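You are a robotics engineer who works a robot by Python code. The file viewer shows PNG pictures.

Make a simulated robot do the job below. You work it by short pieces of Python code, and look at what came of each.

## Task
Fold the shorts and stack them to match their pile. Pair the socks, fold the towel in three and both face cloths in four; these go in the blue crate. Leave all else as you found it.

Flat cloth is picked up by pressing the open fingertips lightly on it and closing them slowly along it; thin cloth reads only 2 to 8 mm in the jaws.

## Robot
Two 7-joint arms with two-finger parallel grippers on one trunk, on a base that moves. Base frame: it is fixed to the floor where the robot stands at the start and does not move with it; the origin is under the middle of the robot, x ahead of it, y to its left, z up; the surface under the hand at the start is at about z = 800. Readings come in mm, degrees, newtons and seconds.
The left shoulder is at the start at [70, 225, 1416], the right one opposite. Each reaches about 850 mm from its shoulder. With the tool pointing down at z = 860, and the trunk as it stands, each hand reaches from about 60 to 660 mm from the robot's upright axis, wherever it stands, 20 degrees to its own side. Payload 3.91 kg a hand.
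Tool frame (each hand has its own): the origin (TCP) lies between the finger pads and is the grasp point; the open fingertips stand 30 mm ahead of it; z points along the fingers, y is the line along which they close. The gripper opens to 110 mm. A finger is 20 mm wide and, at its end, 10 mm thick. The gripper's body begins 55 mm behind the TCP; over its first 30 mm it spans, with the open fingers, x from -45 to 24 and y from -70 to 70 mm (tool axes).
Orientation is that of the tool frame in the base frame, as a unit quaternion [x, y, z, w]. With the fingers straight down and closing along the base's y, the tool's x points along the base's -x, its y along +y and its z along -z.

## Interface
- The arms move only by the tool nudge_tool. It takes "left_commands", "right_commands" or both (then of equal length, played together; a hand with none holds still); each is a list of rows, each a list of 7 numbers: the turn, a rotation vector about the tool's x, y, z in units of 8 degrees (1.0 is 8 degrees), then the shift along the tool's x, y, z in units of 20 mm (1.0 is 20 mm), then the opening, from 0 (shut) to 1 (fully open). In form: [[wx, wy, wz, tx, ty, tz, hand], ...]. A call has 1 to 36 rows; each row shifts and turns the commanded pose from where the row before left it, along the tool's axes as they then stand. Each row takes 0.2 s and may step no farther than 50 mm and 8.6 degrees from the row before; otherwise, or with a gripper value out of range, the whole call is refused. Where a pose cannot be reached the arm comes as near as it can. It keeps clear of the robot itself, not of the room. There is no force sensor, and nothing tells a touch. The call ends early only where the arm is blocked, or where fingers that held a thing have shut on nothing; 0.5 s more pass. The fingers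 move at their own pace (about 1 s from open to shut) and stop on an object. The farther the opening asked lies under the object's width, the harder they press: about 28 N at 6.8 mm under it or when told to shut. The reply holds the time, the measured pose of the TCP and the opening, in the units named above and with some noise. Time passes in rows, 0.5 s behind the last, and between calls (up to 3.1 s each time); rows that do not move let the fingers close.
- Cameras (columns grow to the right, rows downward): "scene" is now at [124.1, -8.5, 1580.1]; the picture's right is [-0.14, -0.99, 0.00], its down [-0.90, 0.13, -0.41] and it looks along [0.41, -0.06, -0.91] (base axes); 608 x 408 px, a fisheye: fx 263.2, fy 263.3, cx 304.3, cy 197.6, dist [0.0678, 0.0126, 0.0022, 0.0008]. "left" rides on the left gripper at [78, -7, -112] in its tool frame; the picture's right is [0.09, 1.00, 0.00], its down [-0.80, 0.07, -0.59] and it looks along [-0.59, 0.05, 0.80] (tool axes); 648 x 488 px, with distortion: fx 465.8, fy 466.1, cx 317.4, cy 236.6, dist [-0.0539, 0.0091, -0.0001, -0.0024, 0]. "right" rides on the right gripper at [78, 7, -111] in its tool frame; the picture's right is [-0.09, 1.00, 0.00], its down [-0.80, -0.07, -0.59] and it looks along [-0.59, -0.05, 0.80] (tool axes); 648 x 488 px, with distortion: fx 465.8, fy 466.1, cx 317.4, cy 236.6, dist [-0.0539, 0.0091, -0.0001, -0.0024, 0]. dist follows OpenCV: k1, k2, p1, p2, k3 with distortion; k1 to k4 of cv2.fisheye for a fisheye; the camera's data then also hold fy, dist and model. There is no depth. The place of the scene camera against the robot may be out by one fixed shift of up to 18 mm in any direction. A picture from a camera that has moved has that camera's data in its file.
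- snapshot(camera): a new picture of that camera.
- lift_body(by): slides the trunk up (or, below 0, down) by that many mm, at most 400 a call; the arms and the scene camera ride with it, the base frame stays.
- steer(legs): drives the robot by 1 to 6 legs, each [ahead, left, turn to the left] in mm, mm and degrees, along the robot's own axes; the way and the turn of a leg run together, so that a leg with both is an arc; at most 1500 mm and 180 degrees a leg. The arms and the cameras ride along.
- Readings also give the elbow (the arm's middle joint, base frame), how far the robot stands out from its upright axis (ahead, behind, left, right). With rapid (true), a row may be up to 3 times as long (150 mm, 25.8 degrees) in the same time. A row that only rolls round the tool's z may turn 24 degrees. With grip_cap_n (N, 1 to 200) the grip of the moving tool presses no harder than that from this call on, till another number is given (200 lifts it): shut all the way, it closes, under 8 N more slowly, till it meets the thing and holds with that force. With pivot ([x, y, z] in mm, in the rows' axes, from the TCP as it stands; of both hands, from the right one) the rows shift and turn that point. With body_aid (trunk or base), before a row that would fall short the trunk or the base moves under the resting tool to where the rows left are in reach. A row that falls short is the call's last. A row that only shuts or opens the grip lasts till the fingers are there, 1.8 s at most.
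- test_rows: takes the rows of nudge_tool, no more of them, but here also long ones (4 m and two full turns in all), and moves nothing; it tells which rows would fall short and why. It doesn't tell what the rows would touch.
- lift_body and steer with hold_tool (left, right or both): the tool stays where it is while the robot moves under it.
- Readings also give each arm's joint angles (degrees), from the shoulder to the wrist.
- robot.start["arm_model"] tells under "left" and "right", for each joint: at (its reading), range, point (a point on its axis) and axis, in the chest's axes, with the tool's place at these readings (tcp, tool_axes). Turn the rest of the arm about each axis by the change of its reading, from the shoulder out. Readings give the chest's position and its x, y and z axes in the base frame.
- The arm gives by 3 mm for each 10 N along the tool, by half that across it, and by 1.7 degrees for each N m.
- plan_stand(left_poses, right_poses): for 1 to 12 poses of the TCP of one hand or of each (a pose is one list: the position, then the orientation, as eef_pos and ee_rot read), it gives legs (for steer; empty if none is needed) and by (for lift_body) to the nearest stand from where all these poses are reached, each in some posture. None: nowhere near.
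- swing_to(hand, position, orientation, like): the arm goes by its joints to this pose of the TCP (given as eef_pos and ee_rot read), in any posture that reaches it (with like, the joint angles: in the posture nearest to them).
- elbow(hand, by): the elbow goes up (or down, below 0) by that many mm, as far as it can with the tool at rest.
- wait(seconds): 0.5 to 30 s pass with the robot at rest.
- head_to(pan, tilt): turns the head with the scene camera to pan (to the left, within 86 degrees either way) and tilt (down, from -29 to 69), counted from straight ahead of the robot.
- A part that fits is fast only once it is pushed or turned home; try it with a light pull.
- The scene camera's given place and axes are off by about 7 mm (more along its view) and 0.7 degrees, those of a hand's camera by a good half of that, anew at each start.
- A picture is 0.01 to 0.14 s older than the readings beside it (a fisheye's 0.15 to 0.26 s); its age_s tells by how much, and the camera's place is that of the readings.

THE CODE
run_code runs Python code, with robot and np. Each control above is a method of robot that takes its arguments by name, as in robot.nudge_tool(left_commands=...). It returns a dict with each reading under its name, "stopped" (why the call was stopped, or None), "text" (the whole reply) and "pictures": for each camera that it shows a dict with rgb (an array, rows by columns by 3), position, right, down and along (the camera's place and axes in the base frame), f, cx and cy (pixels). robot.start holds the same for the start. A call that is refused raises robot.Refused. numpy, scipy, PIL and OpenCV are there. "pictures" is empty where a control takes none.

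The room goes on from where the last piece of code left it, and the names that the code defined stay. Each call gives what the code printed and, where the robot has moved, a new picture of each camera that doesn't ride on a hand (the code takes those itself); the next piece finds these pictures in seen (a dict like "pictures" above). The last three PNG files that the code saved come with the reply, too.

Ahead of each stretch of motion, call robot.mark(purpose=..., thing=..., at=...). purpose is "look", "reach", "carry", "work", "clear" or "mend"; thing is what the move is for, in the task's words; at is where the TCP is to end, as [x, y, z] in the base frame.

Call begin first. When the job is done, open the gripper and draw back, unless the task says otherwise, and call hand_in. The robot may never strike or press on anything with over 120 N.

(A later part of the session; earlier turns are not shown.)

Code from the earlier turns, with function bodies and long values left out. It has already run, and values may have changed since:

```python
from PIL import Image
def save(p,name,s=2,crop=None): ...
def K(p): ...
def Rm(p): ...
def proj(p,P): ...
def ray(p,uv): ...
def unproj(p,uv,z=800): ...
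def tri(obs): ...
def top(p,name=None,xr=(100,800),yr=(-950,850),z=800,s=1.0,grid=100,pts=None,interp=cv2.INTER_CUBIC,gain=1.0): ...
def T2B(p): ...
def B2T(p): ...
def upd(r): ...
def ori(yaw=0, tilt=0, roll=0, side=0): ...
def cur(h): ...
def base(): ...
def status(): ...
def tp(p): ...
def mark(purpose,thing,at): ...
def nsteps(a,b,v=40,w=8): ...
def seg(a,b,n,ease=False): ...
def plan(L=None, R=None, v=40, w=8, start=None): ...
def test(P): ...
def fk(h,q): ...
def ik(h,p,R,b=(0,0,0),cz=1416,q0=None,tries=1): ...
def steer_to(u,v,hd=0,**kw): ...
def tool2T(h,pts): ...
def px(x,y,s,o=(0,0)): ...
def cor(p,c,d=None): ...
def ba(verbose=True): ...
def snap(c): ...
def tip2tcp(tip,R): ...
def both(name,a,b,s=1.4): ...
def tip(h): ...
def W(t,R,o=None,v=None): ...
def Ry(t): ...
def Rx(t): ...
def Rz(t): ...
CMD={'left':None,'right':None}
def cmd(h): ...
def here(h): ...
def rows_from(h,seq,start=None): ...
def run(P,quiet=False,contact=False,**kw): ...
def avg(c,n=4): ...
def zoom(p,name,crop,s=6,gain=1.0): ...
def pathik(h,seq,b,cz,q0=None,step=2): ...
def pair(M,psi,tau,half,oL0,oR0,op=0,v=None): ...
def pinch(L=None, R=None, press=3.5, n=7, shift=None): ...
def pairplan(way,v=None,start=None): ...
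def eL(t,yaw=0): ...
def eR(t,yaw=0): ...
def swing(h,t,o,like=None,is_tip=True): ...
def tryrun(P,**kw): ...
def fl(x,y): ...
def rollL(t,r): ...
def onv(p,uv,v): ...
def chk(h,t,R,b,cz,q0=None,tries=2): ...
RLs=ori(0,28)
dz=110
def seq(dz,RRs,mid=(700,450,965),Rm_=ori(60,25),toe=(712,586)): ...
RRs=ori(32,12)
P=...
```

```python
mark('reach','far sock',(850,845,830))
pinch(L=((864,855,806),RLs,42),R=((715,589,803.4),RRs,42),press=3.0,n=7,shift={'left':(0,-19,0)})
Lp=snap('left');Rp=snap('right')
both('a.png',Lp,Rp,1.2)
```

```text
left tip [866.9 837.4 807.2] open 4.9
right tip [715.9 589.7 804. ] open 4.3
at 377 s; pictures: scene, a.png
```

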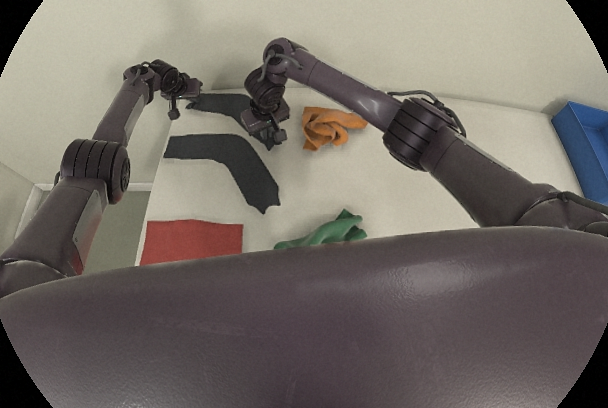

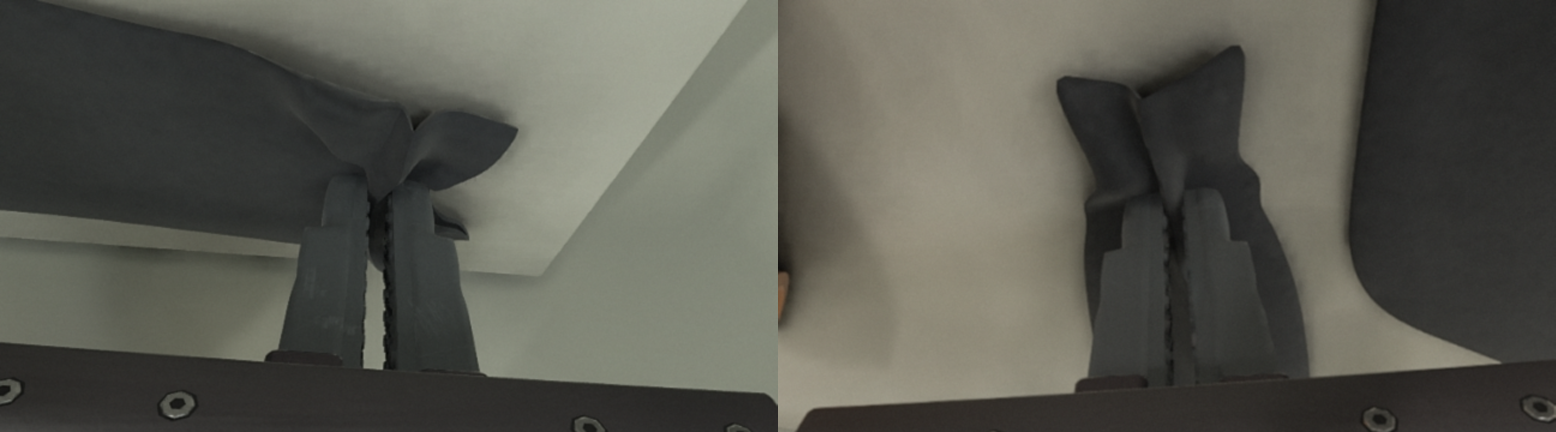

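```python
tL=np.array([865,837,806.]);tR=np.array([715.5,589.3,803.4])
path=[(-8,0,35),(-35,0,80),(-90,-1,80),(-150,-2,30)]
P=plan(L=[W(tL+d,RLs,0,24) for d in path],R=[W(tR+d,RRs,0,24) for d in path])
mark('carry','far sock',tL+[-172,-2,30])
if tryrun(P,contact=True):
    S=avg('scene',4); top(S,'a.png',xr=(430,950),yr=(450,950),z=803,s=2,grid=50,gain=1.2)
    Lp=snap('left');Rp=snap('right'); both('b.png',Lp,Rp,1.2)
```

```text
TEST {'left': 12, 'right': 12} every row is in reach
err {'left': array([-0.3, -0.9, -1.1]), 'right': array([ 0.7, -1.1, -1. ])}
left [700.6 834.1 861.4] z [ 0.47 -0.   -0.88] y [-0.  1. -0.] open 4.5 elb [ 283.  843. 1003.] q [ 24.  27.  -6.  82. -64. -56.  61.]
right [560.9 582.9 861.7] z [ 0.17  0.11 -0.98] y [-0.53  0.85  0.  ] open 4.3 elb [ 536.  270. 1168.] q [ 76.   8. -97.  90. -75. -24. 147.]
t 380.1 base [144.5 464.2   8.5] chest z 1241.4 out [630.0, 260.0, 420.0, 300.0] stopped None
at 380 s; pictures: scene, a.png, b.png
```

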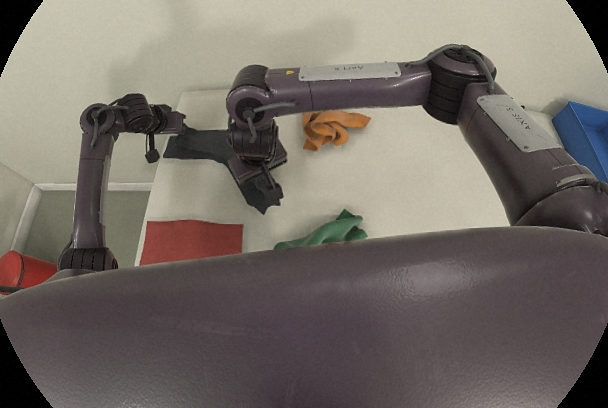

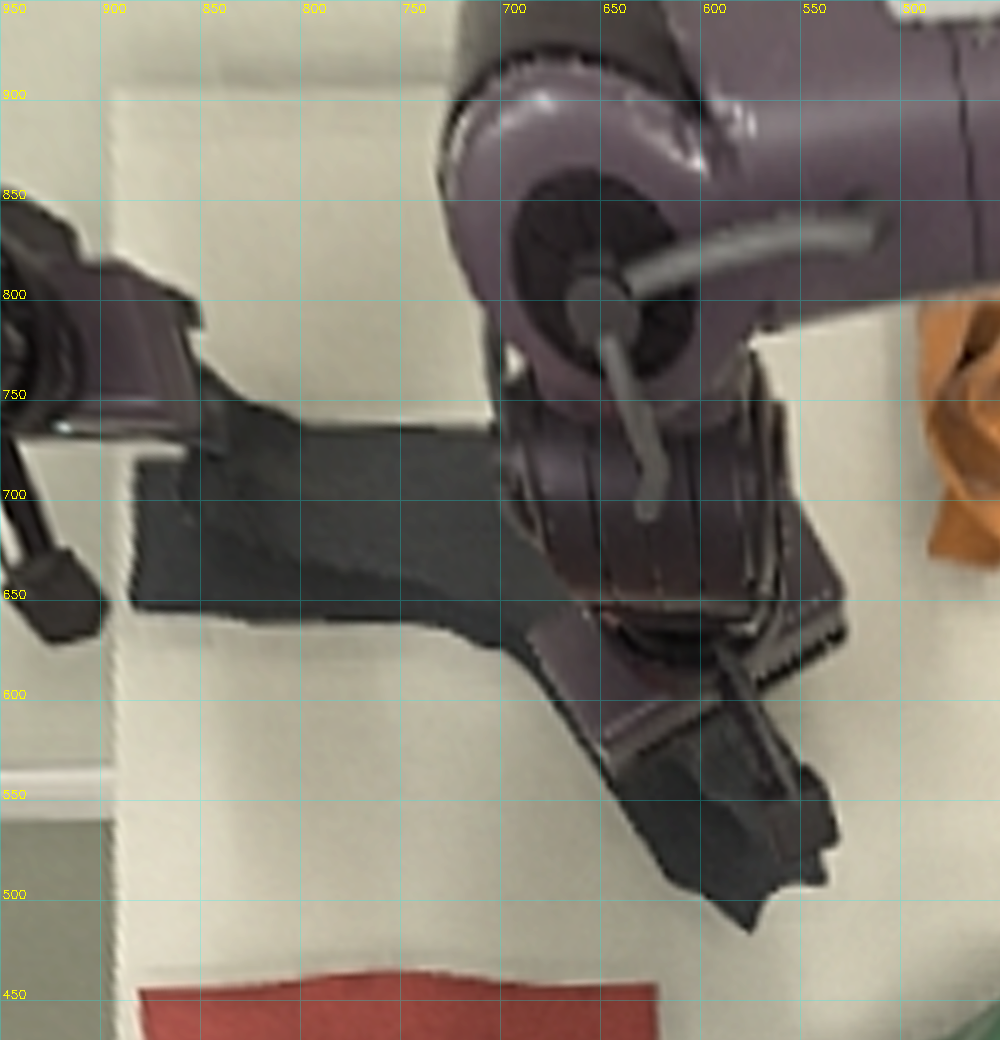

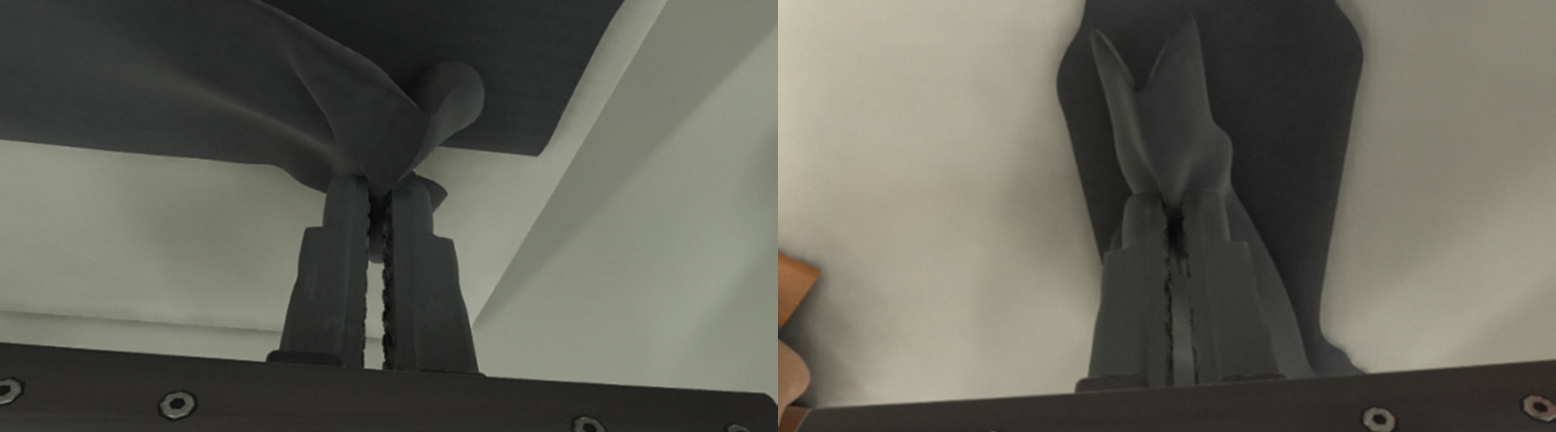

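```python
eLp=tL+[-172,-2,0];eLp[2]=809.5
eRp=tR+[-172,-2,0];eRp[2]=806
P=plan(L=[W(eLp+[-8,0,18],RLs,0,16),W(eLp,RLs,0,8),W(eLp+[0,1,0],RLs,8,-2),W(eLp+[0,18,0],RLs,42,-6),W(eLp+[0,18,0],RLs,42,-2)],
       R=[W(eRp+[-8,0,18],RRs,0,16),W(eRp,RRs,0,8),W(eRp,RRs,8,-2),W(eRp,RRs,42,-6),W(eRp,RRs,42,-2)])
mark('carry','far sock',eLp+[-14,18,26])
if tryrun(P,contact=True):
    print(tip('left'),tip('right'))
    Lp=snap('left');Rp=snap('right'); both('b.png',Lp,Rp,1.2)
```

```text
TEST {'left': 15, 'right': 15} every row is in reach
err {'left': array([-0.9, -0.4, -0.2]), 'right': array([ 0.4, -0.9,  0.2])}
left [678.  852.6 835.8] z [ 0.47 -0.   -0.88] y [-0.    1.   -0.01] open 41.9 elb [256. 850. 998.] q [ 18.  29.  -4.  83. -60. -53.  57.]
right [538.6 583.1 835.5] z [ 0.17  0.1  -0.98] y [-0.53  0.85 -0.  ] open 41.8 elb [ 531.  274. 1152.] q [ 73.   7. -99.  91. -73. -27. 148.]
t 383.4 base [144.5 464.2   8.5] chest z 1241.7 out [610.0, 260.0, 440.0, 300.0] stopped None
[692.09351022 852.45822441 809.2905984 ] [543.8154363  586.24030977 806.11982367]
at 384 s; pictures: scene, b.png
```

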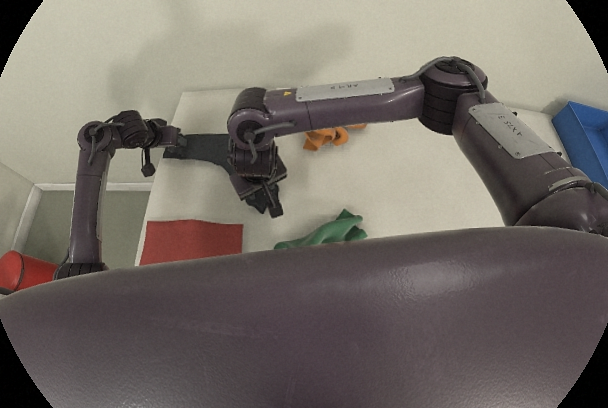

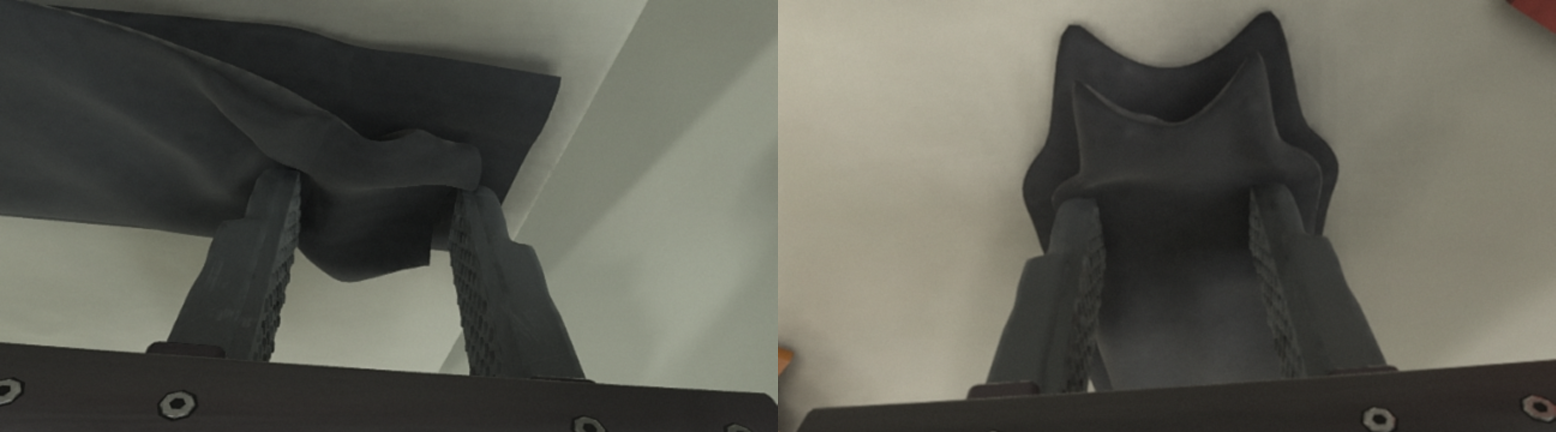

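```python
P=plan(L=[W(eLp+[-6,18,22],RLs,42,14),W(eLp+[-30,12,70],RLs,42,30)],R=[W(eRp+[-3,-2,22],RRs,42,14),W(eRp+[-5,-35,75],RRs,42,30)])
mark('clear','far sock',eLp+[-44,12,96])
if tryrun(P):
    S=avg('scene',4); top(S,'a.png',xr=(430,850),yr=(450,950),z=803,s=2,grid=50,gain=1.3)
    Lp=avg('left',2);Rp=avg('right',2); 
    top(Lp,'b.png',xr=(580,800),yr=(640,930),z=805,s=3,grid=50,gain=1.8)
    Image.fromarray(np.clip(np.hstack([Lp['rgb'],Rp['rgb']])*1.5,0,255).astype(np.uint8)).save('c.png')
```

```text
TEST {'left': 5, 'right': 5} every row is in reach
err {'left': array([-0.7, -0.7, -0.5]), 'right': array([ 0.4, -0.5, -0.6])}
left [648.2 846.3 905.5] z [ 0.47 -0.01 -0.88] y [-0.    1.   -0.01] open 41.9 elb [ 260.  862. 1007.] q [ 20.  31.   1.  94. -83. -55.  78.]
right [533.6 548.5 909.7] z [ 0.17  0.1  -0.98] y [-0.53  0.85 -0.  ] open 42.1 elb [ 545.  246. 1233.] q [  89.   13. -103.  106.  -74.  -16.  159.]
t 385.5 base [144.5 464.2   8.5] chest z 1242.0 out [580.0, 260.0, 440.0, 330.0] stopped None
at 386 s; pictures: scene, a.png, b.png, c.png
```

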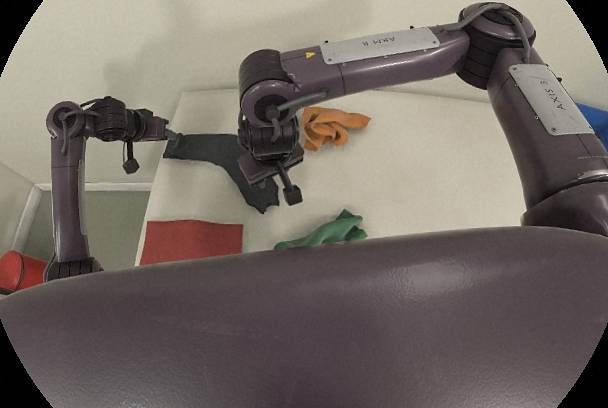

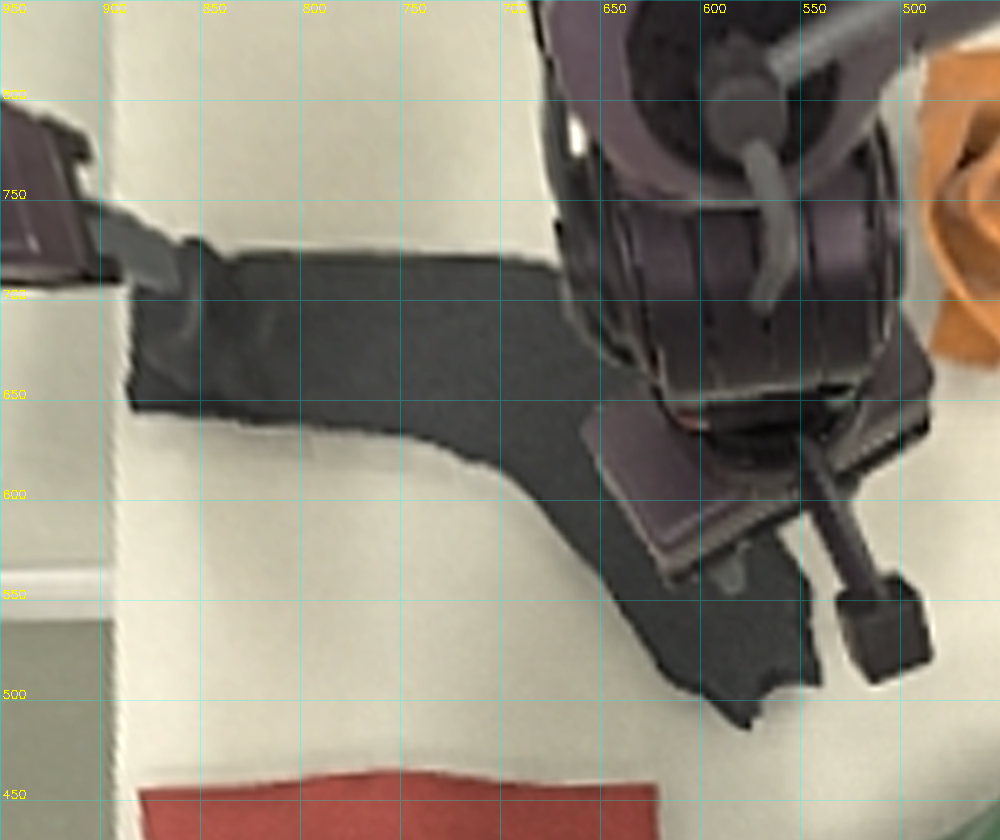

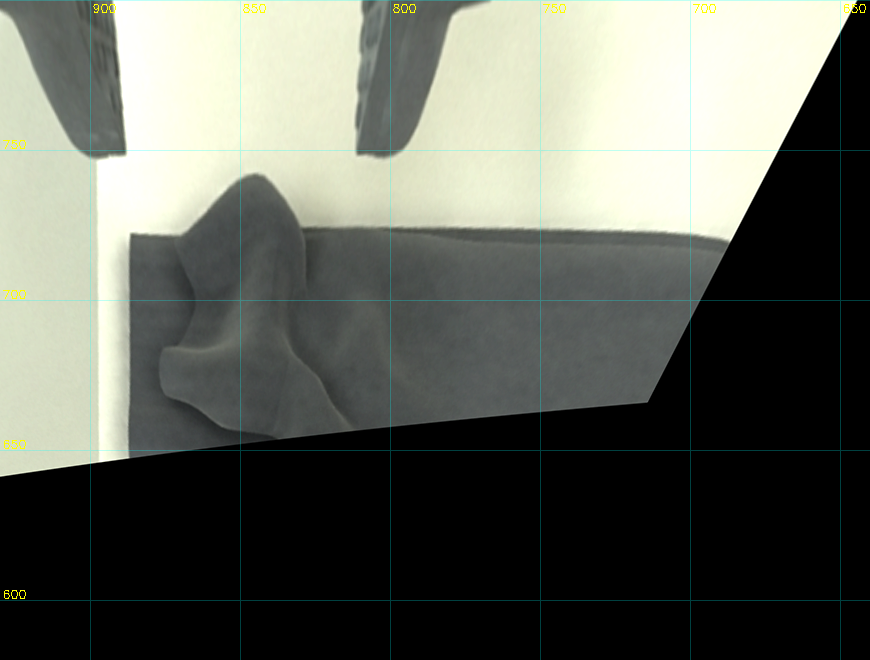

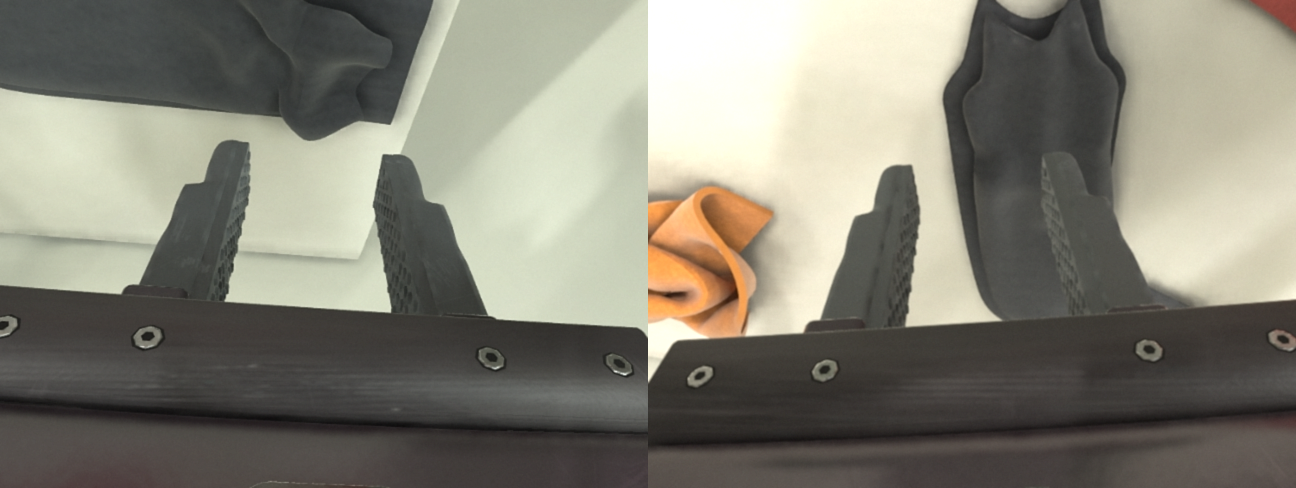

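```python
for bb in [(130,-450,-25),(150,-450,-25),(110,-440,-30)]:
    for cz in (1240,1300,1350):
        print(bb,cz,[ (round(float(chk('left',t,ori(0,29),bb,cz)[0]))) for t in [(845,-520,1030),(845,-600,930),(845,-715,825)]],
                    [ (round(float(chk('left',t,ori(-90,29),bb,cz)[0]))) for t in [(535,-790,1030),(620,-790,930),(730,-790,825)]])
RH=ori(-29,0)
P=plan(L=[W((655,700,860),RH,70,30),W((651,684,803),RH,70,30),W((651,684,900),ori(-29,15),70,30),W((651,684,930),ori(-29,29),70,30)],
       R=[W((560,380,910),ori(15,20),42,40),W((560,300,910),ori(8,35),42,40),None,None])
r=test(P)
```

```text
(130, -450, -25) 1240 [0, 0, 6] [0, 0, 0]
(130, -450, -25) 1300 [0, 0, 26] [0, 0, 5]
(130, -450, -25) 1350 [0, 0, 47] [0, 0, 24]
(150, -450, -25) 1240 [0, 0, 0] [0, 0, 0]
(150, -450, -25) 1300 [0, 0, 14] [0, 0, 0]
(150, -450, -25) 1350 [0, 0, 35] [0, 0, 12]
(110, -440, -30) 1240 [0, 0, 6] [0, 0, 0]
(110, -440, -30) 1300 [0, 0, 27] [0, 0, 6]
(110, -440, -30) 1350 [0, 0, 48] [0, 0, 25]
TEST {'left': 15, 'right': 15} every row is in reach
at 386 s; pictures: scene
```

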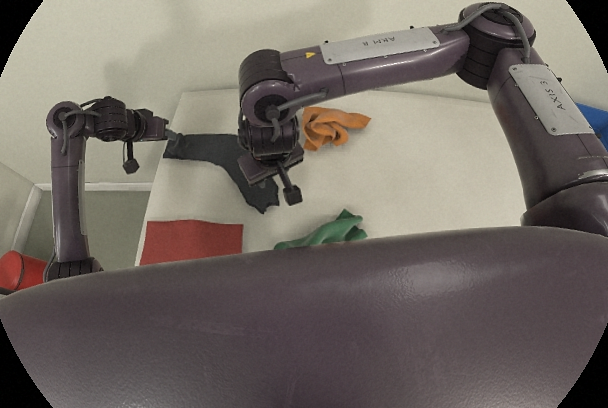

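```python
P=plan(L=[W((660,790,880),ori(-12,16),56,40),W((651,684,855),RH,70,30)],
       R=[W((560,400,910),ori(15,20),42,40),W((560,300,910),ori(8,35),42,40)])
mark('reach','pair of socks',(651,684,885))
if tryrun(P):
    S=avg('scene',4); top(S,'a.png',xr=(430,850),yr=(450,950),z=803,s=2,grid=50,gain=1.3)
    Lp=avg('left',2)
    top(Lp,'b.png',xr=(560,800),yr=(540,820),z=805,s=3,grid=50,gain=1.6,pts=[(651,684)])
```

```text
TEST {'left': 8, 'right': 8} every row is in reach
err {'left': array([-0. , -2.2, -0.4]), 'right': array([-0.7, -1.9, -1.8])}
left [651.  681.8 884.6] z [ 0.    0.01 -1.  ] y [0.48 0.88 0.01] open 69.8 elb [ 424.  857. 1184.] q [ 78.  28. -88.  76. -84. -10. 100.]
right [542.3 295.7 932.8] z [ 0.57  0.08 -0.82] y [-0.14  0.99  0.01] open 42.1 elb [ 381.  -19. 1233.] q [  90.   75. -115.  144.  -53.  -51.  144.]
t 388.1 base [144.5 464.2   8.5] chest z 1241.7 out [600.0, 260.0, 420.0, 580.0] stopped None
at 388 s; pictures: scene, a.png, b.png
```

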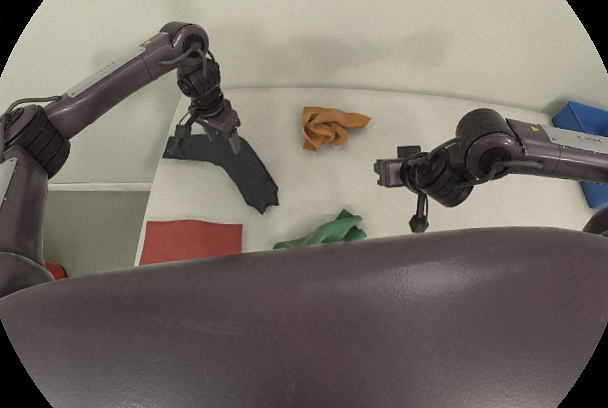

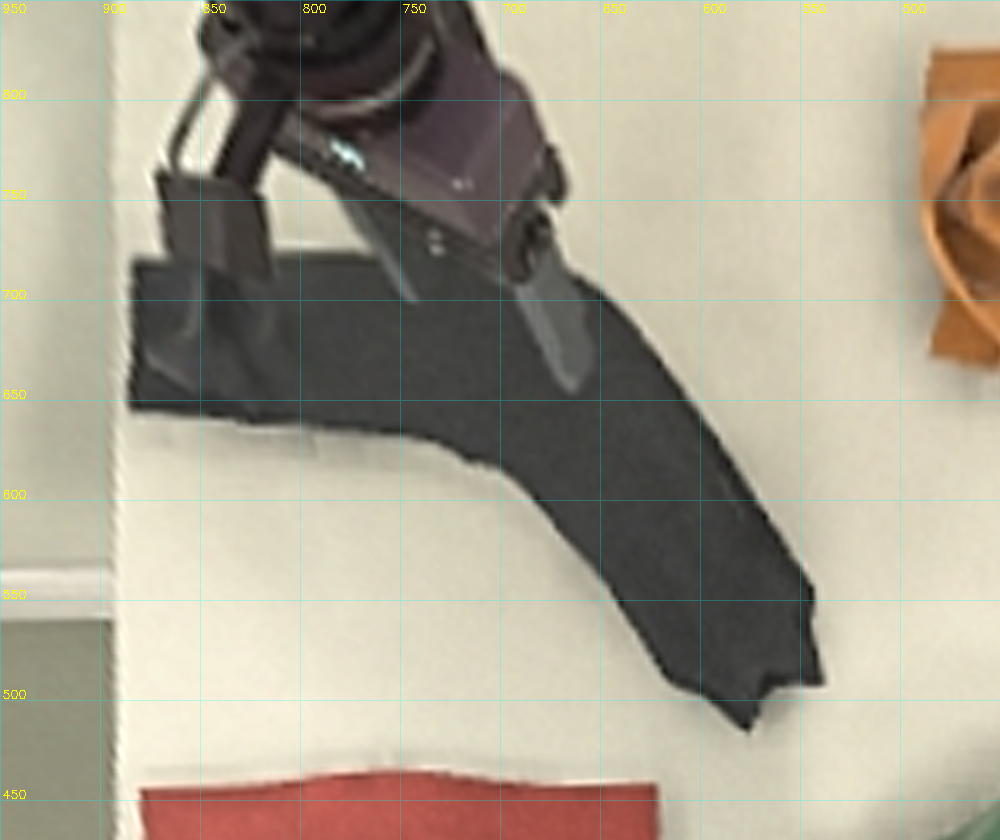

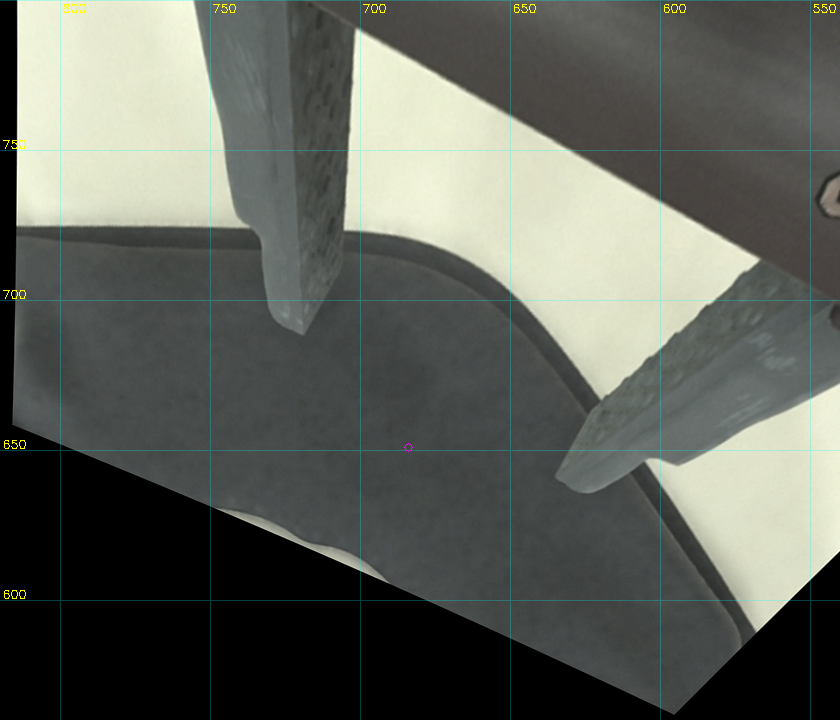

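```python
mark('work','pair of socks',(660,695,832))
pinch(L=((660,695,804.3),RH,72),press=3.5,n=11)
Lp=avg('left',2); Image.fromarray(np.clip(Lp['rgb']*1.5,0,255).astype(np.uint8)).resize((1296,976)).save('a.png')
S=avg('scene',3); top(S,'b.png',xr=(430,850),yr=(450,950),z=803,s=2,grid=50,gain=1.3)
```

```text
left tip [661.2 694.9 804.5] open 8.6
at 398 s; pictures: scene, a.png, b.png
```

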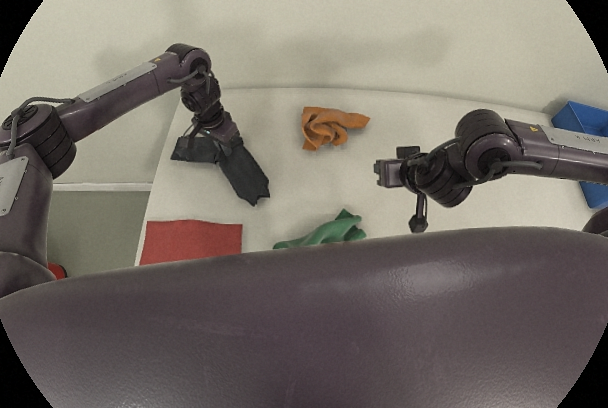

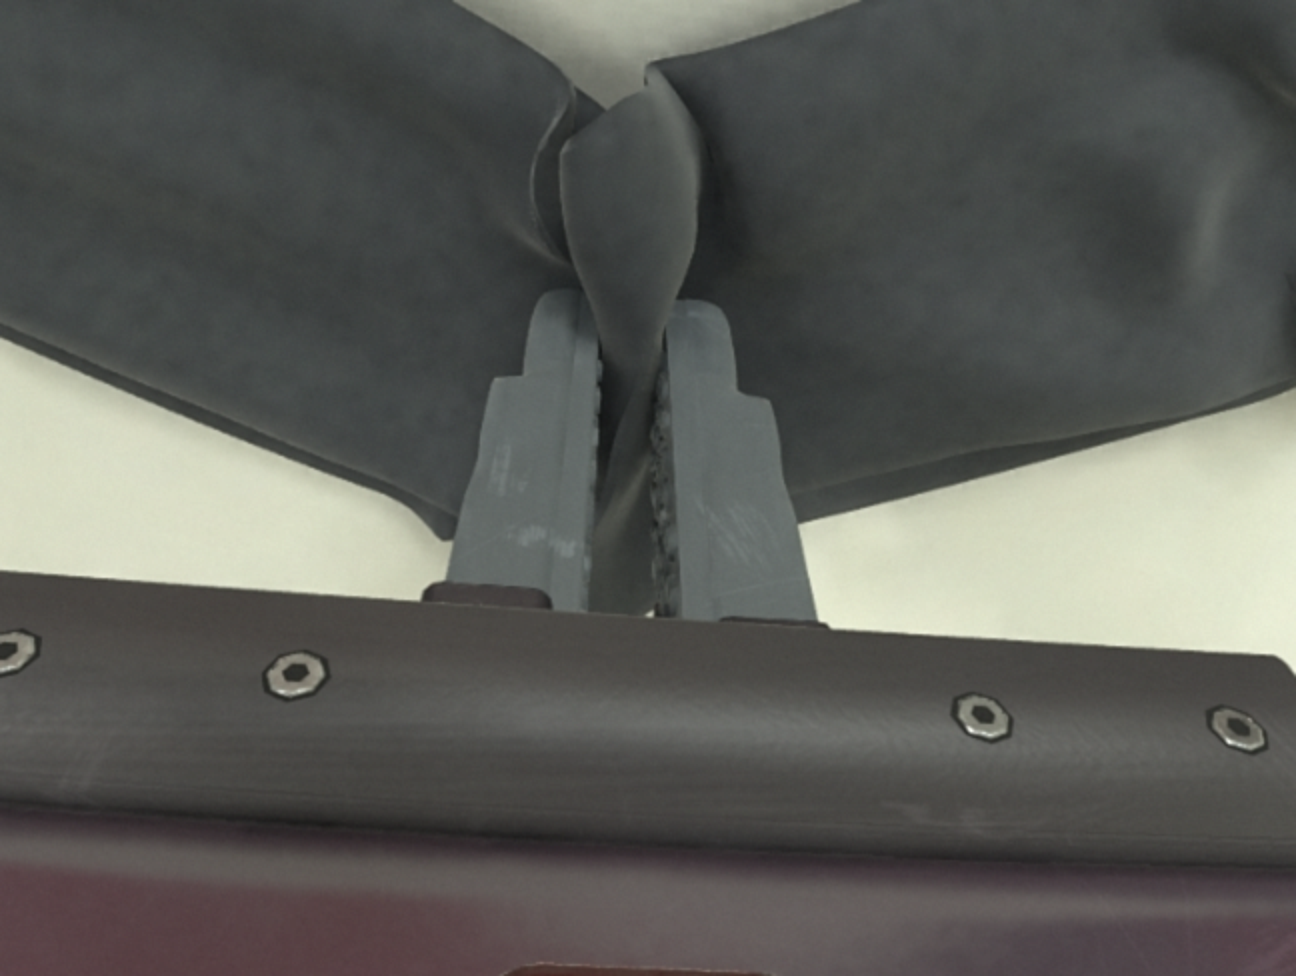

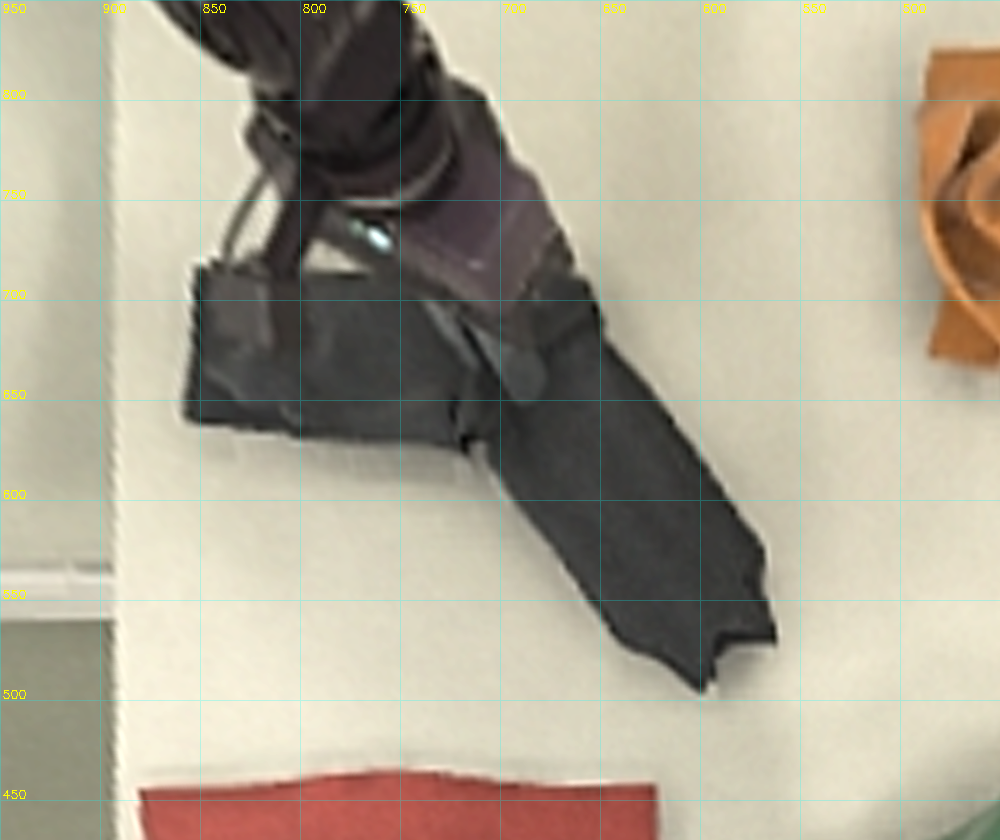

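```python
P=plan(L=[W((655,695,880),ori(-29,6),0,20),W((655,680,975),ori(-29,29),0,24)],R=[W((580,300,940),ori(8,45),42),W((600,300,975),ori(8,55),42)])
mark('work','pair of socks',(642,687,1100))
if tryrun(P):
    upd(robot.lift_body(by=110)); status()
    S=avg('scene',3); zoom(S,'a.png',(130,60,330,260),s=5,gain=1.3)
    Lp=snap('left'); Image.fromarray(np.clip(Lp['rgb']*1.5,0,255).astype(np.uint8)).save('b.png')
```

```text
TEST {'left': 8, 'right': 8} right hand would fall short: row 1, 2, 3, 4, 5, 6, 7, 8 (row 1: joint 4 at its end (1 is at the shoulder); short by 4.0 mm and 1.0 degrees; the last pose is in reach with the trunk moved by 50.0 mm; with body_aid the robot looks for a place from which the rows are in reach)
at 398 s; pictures: scene
```

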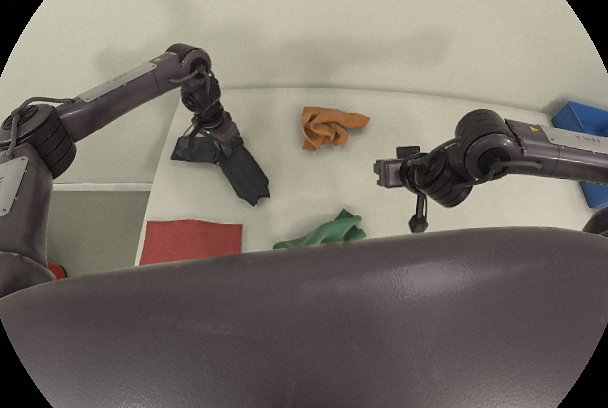

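```python
P=plan(L=[W((655,695,880),ori(-29,6),0,20),W((655,680,975),ori(-29,29),0,24)],R=[W((610,300,925),ori(8,37),42),W((665,300,965),ori(8,42),42)])
mark('work','pair of socks',(642,687,1110))
if tryrun(P):
    upd(robot.lift_body(by=110)); status()
    S=avg('scene',3); zoom(S,'a.png',(130,60,330,260),s=5,gain=1.3)
    Lp=snap('left'); Image.fromarray(np.clip(Lp['rgb']*1.5,0,255).astype(np.uint8)).save('b.png')
```

```text
TEST {'left': 8, 'right': 8} every row is in reach
err {'left': array([-0.3,  2.7, -0.9]), 'right': array([-0.6,  1.6,  0.9])}
left [ 642.   689.8 1000.3] z [ 0.42 -0.24 -0.87] y [ 0.49  0.87 -0.01] open 8.6 elb [ 325.  956. 1232.] q [ 87.  56. -88. 111. -62. -10. 105.]
right [644.5 298.9 988.2] z [ 0.67  0.09 -0.74] y [-0.14  0.99  0.  ] open 42.1 elb [ 399.  -10. 1249.] q [  97.   72. -109.  134.  -54.  -42.  141.]
t 401.0 base [144.5 464.2   8.5] chest z 1240.9 out [560.0, 260.0, 530.0, 570.0] stopped None
left [ 642.8  689.9 1109.2] z [ 0.42 -0.24 -0.87] y [ 0.49  0.87 -0.01] open 8.6 elb [ 325.  956. 1340.] q [ 86.  56. -87. 111. -63. -10. 104.]
right [ 645.1  298.2 1097.1] z [ 0.66  0.09 -0.74] y [-0.14  0.99  0.  ] open 42.1 elb [ 398.  -11. 1359.] q [  97.   72. -108.  133.  -54.  -42.  140.]
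t 403.1 base [144.5 464.2   8.5] chest z 1351.8 out [560.0, 260.0, 530.0, 570.0] stopped None
at 404 s; pictures: scene, a.png, b.png
```

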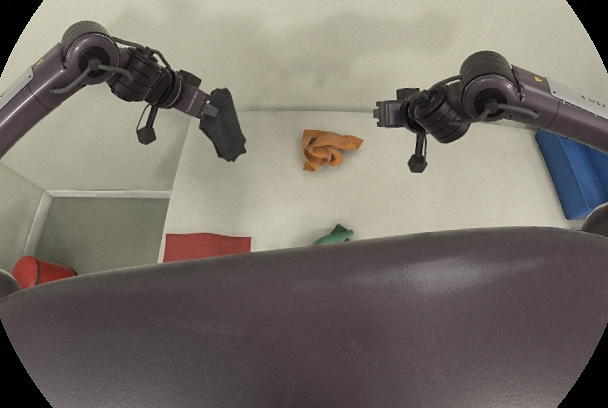

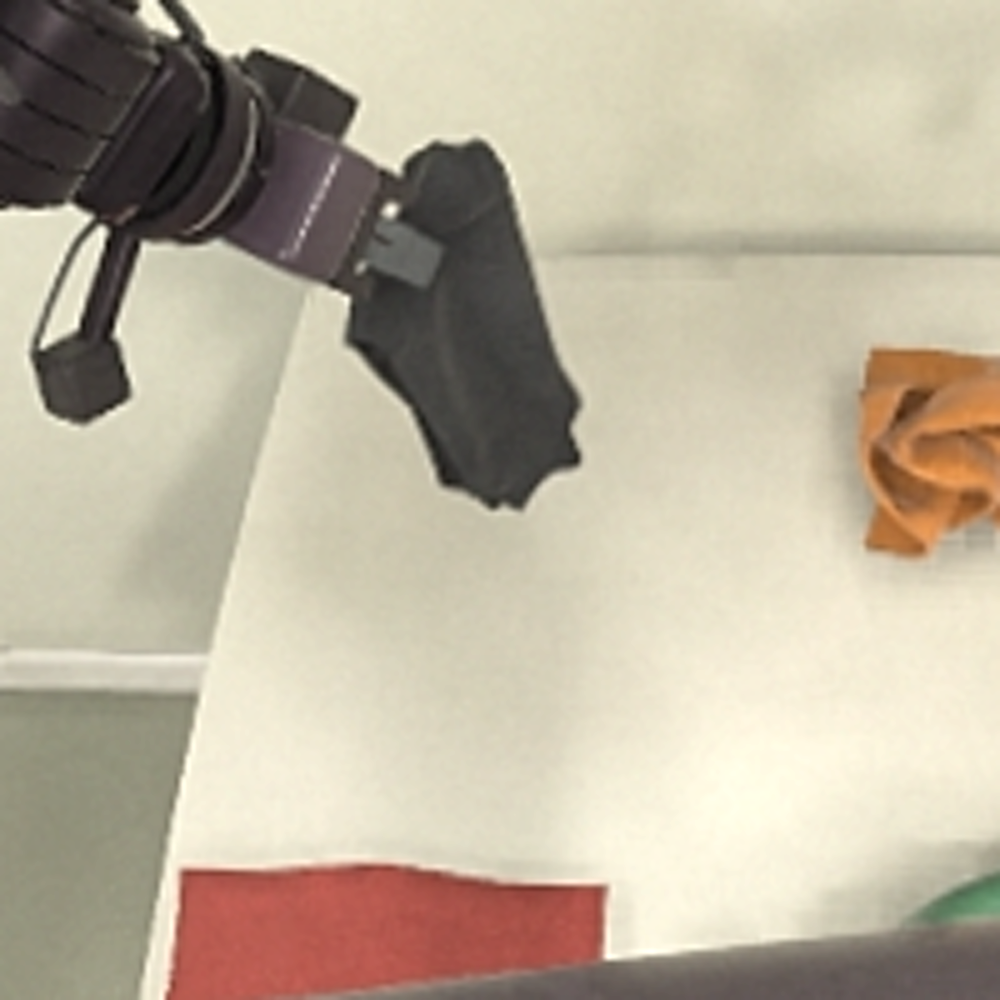

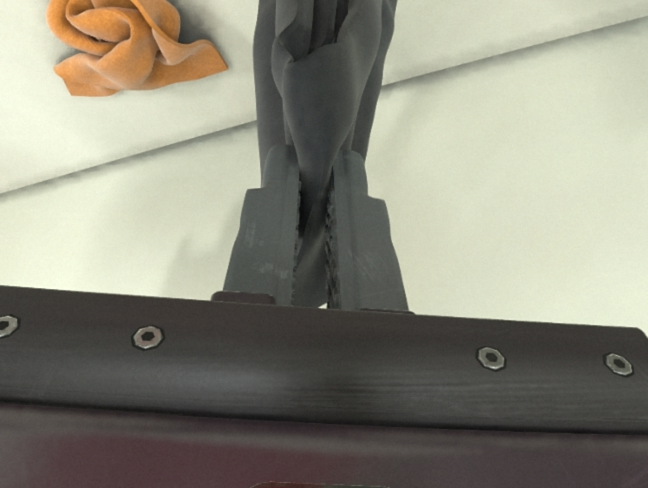

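```python
for bb in [(140,-410,-22),(150,-420,-20),(150,-400,-28)]:
    for cz in (1240,1280,1320):
        print(bb,cz,[ (round(float(chk('left',t,ori(0,29),bb,cz)[0]))) for t in [(838,-760,1080),(838,-760,990),(838,-680,900),(838,-585,825)]],
          [ (round(float(chk('left',t,ori(0,29),bb,cz)[0]))) for t in [(838,-530,990),(838,-620,900),(838,-705,825)]])
print(chk('left',(838,-585,825),ori(0,29),(150,-420,-20),1280),chk('left',(838,-760,990),ori(0,29),(150,-420,-20),1280))
```

```text
(140, -410, -22) 1240 [36, 35, 0, 0] [0, 0, 24]
(140, -410, -22) 1280 [35, 38, 0, 0] [0, 0, 37]
(140, -410, -22) 1320 [35, 43, 10, 0] [0, 0, 52]
(150, -420, -20) 1240 [37, 34, 0, 0] [0, 0, 20]
(150, -420, -20) 1280 [35, 37, 0, 0] [0, 0, 32]
(150, -420, -20) 1320 [34, 41, 6, 0] [0, 0, 47]
(150, -400, -28) 1240 [9, 10, 0, 0] [0, 0, 4]
(150, -400, -28) 1280 [8, 14, 0, 0] [0, 0, 17]
(150, -400, -28) 1320 [9, 20, 0, 0] [0, 0, 32]
(np.float64(0.0), array([ 65.,   2., -79.,  34., -48., -40., 123.])) (np.float64(36.6), array([ 70., -20., -38.,  23., -17., -70.,  74.]))
at 404 s; pictures: none, as the robot has not moved
```

```python
for bb in [(125,-420,-25),(125,-410,-28)]:
  for yw in (0,-10):
    for cz in (1240,1280):
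        print(bb,yw,cz,[ (round(float(chk('left',t,ori(yw,29),bb,cz)[0]))) for t in [(805,-745,1080),(805,-745,990),(812,-670,900),(820,-585,825)]],
          [ (round(float(chk('left',t,ori(yw,33),bb,cz)[0]))) for t in [(825,-530,1085),(825,-530,990),(815,-620,900),(805,-705,825)]])
```

```text
(125, -420, -25) 0 1240 [0, 0, 0, 0] [0, 0, 0, 0]
(125, -420, -25) 0 1280 [0, 0, 0, 0] [0, 0, 0, 6]
(125, -420, -25) -10 1240 [0, 0, 0, 0] [0, 0, 0, 0]
(125, -420, -25) -10 1280 [0, 0, 0, 0] [0, 0, 0, 0]
(125, -410, -28) 0 1240 [0, 0, 0, 0] [0, 0, 0, 0]
(125, -410, -28) 0 1280 [0, 0, 0, 0] [0, 0, 0, 2]
(125, -410, -28) -10 1240 [0, 0, 0, 0] [0, 0, 0, 0]
(125, -410, -28) -10 1280 [0, 0, 0, 0] [0, 0, 0, 0]
at 404 s; pictures: none, as the robot has not moved
```

```python
def relpose(t,R,bfrom,bto):
    # pose (t,R) wanted when the base is at bfrom -> the same arm pose with the base at bto
    d=Rz(bto[2]-bfrom[2]); p=d.apply(np.array(t,float)-[bfrom[0],bfrom[1],0])+[bto[0],bto[1],0]
    return p,d*R
def legs_to(pts):
    b=base(); out=[]
    for u,v,hd in pts:
        d=np.array([u-b[0],v-b[1]]); th=np.radians(hd-b[2])
        a=-np.radians(b[2])-th/2; c,s=np.cos(a),np.sin(a)
        k=1 if abs(th)<1e-4 else (th/2)/np.sin(th/2)
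        out.append([float(k*(c*d[0]-s*d[1])),float(k*(s*d[0]+c*d[1])),float(hd-b[2])]); b=np.array([u,v,hd],float)
    return out
CS=(122,-415,-26)
t,R_=relpose((815,-540,1120),ori(-5,31),CS,base()); print(t)
P=plan(L=[W(t,R_,0,25)])
mark('carry','pair of socks',(800,-540,1146))
if tryrun(P):
    lg=legs_to([(105,-230,0),CS]); print(np.round(lg,1))
    upd(robot.steer(legs=lg)); CMD['left']=None;CMD['right']=None; status(); print(tip('left'),tip('right'))
    S=avg('scene',4); zoom(S,'a.png',(0,0,608,300),s=2)
    top(S,'b.png',xr=(400,950),yr=(-950,-400),z=907,s=1.8,grid=50)
```

```text
[ 786.42022833  753.70374861 1120.        ]
TEST {'left': 8} every row is in reach
err {'left': array([-0.2, -0.6,  1.5])}
left [ 772.8  745.5 1147.2] z [ 0.45  0.26 -0.86] y [-0.49  0.87  0.  ] open 8.3 elb [ 428.  860. 1362.] q [ 93.  29. -87.  74. -81. -27. 153.]
right [ 644.   298.1 1097.9] z [ 0.67  0.09 -0.74] y [-0.14  0.99  0.  ] open 42.1 elb [ 397.  -11. 1357.] q [  97.   72. -108.  134.  -55.  -42.  141.]
t 406.1 base [144.5 464.2   8.5] chest z 1348.8 out [690.0, 260.0, 420.0, 570.0] stopped None
[[ -90.9 -690.    -8.5]
 [  58.7 -178.   -26. ]]
left [ 790.9 -535.1 1146.8] z [ 0.51 -0.05 -0.86] y [0.11 0.99 0.01] open 8.3 elb [ 577. -239. 1362.] q [ 93.  29. -87.  74. -81. -27. 153.]
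right [ 426.  -823.8 1097.3] z [ 0.59 -0.31 -0.74] y [0.47 0.89 0.  ] open 42.1 elb [  45. -930. 1357.] q [  97.   72. -108.  134.  -55.  -42.  141.]
t 412.4 base [ 115.2 -398.8  -26.9] chest z 1348.7 out [690.0, 260.0, 420.0, 580.0] stopped None
[ 806.30842237 -536.6187561  1121.08556434] [ 443.85029526 -833.14043682 1075.03168033]
at 414 s; pictures: scene, a.png, b.png
```

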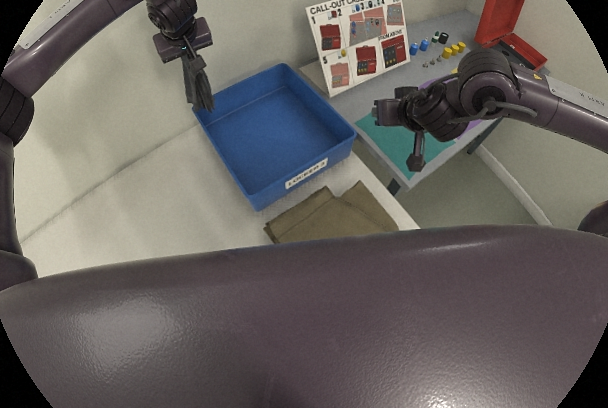

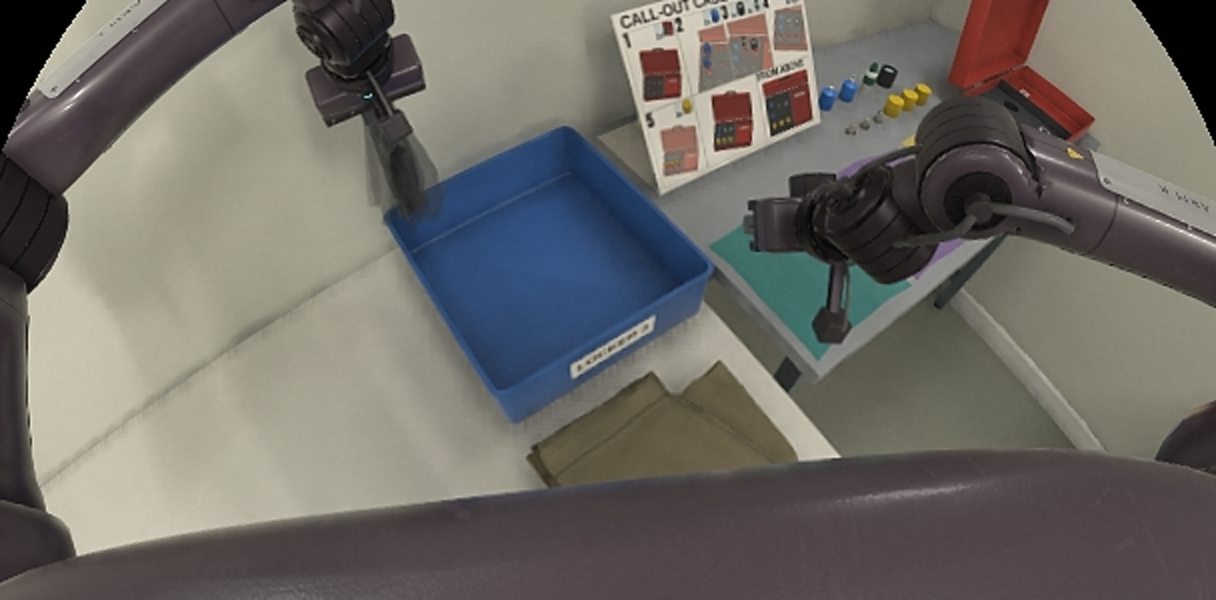

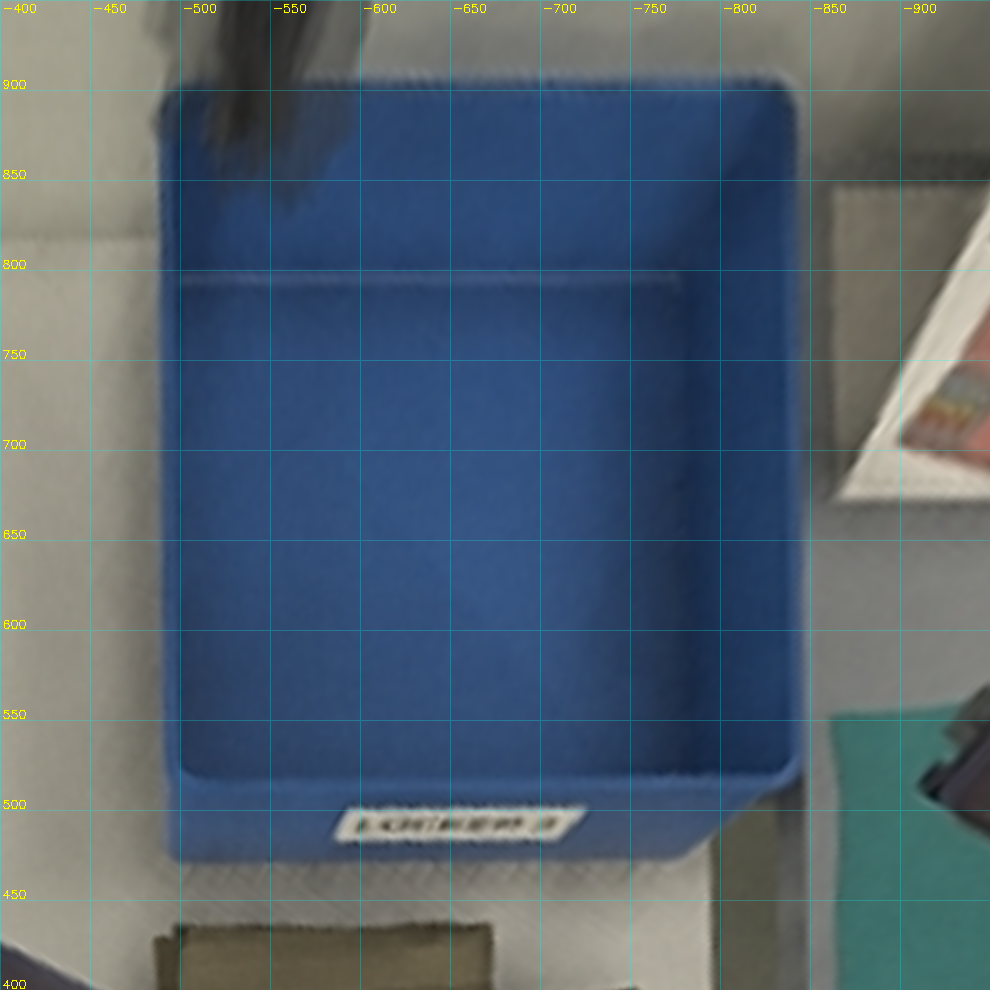

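```python
upd(robot.wait(seconds=1.5))
S=snap('scene'); zoom(S,'a.png',(130,0,290,150),s=6,gain=1.3)
t=tip('left')
for z in (1121,1000,960,940,920): print(z,proj(S,[[t[0],t[1],z]])[0].round(1),((proj(S,[[t[0],t[1],z]])[0]-[130,0])*6).round())
Lp=snap('left'); Image.fromarray(np.clip(Lp['rgb']*1.3,0,255).astype(np.uint8)).save('b.png')
```

```text
1121 [190.4  60.4] [362. 363.]
1000 [204.8  95.7] [449. 574.]
960 [208.9 105.7] [474. 634.]
940 [210.9 110.4] [486. 662.]
920 [212.8 114.9] [497. 689.]
at 418 s; pictures: scene, a.png, b.png
```

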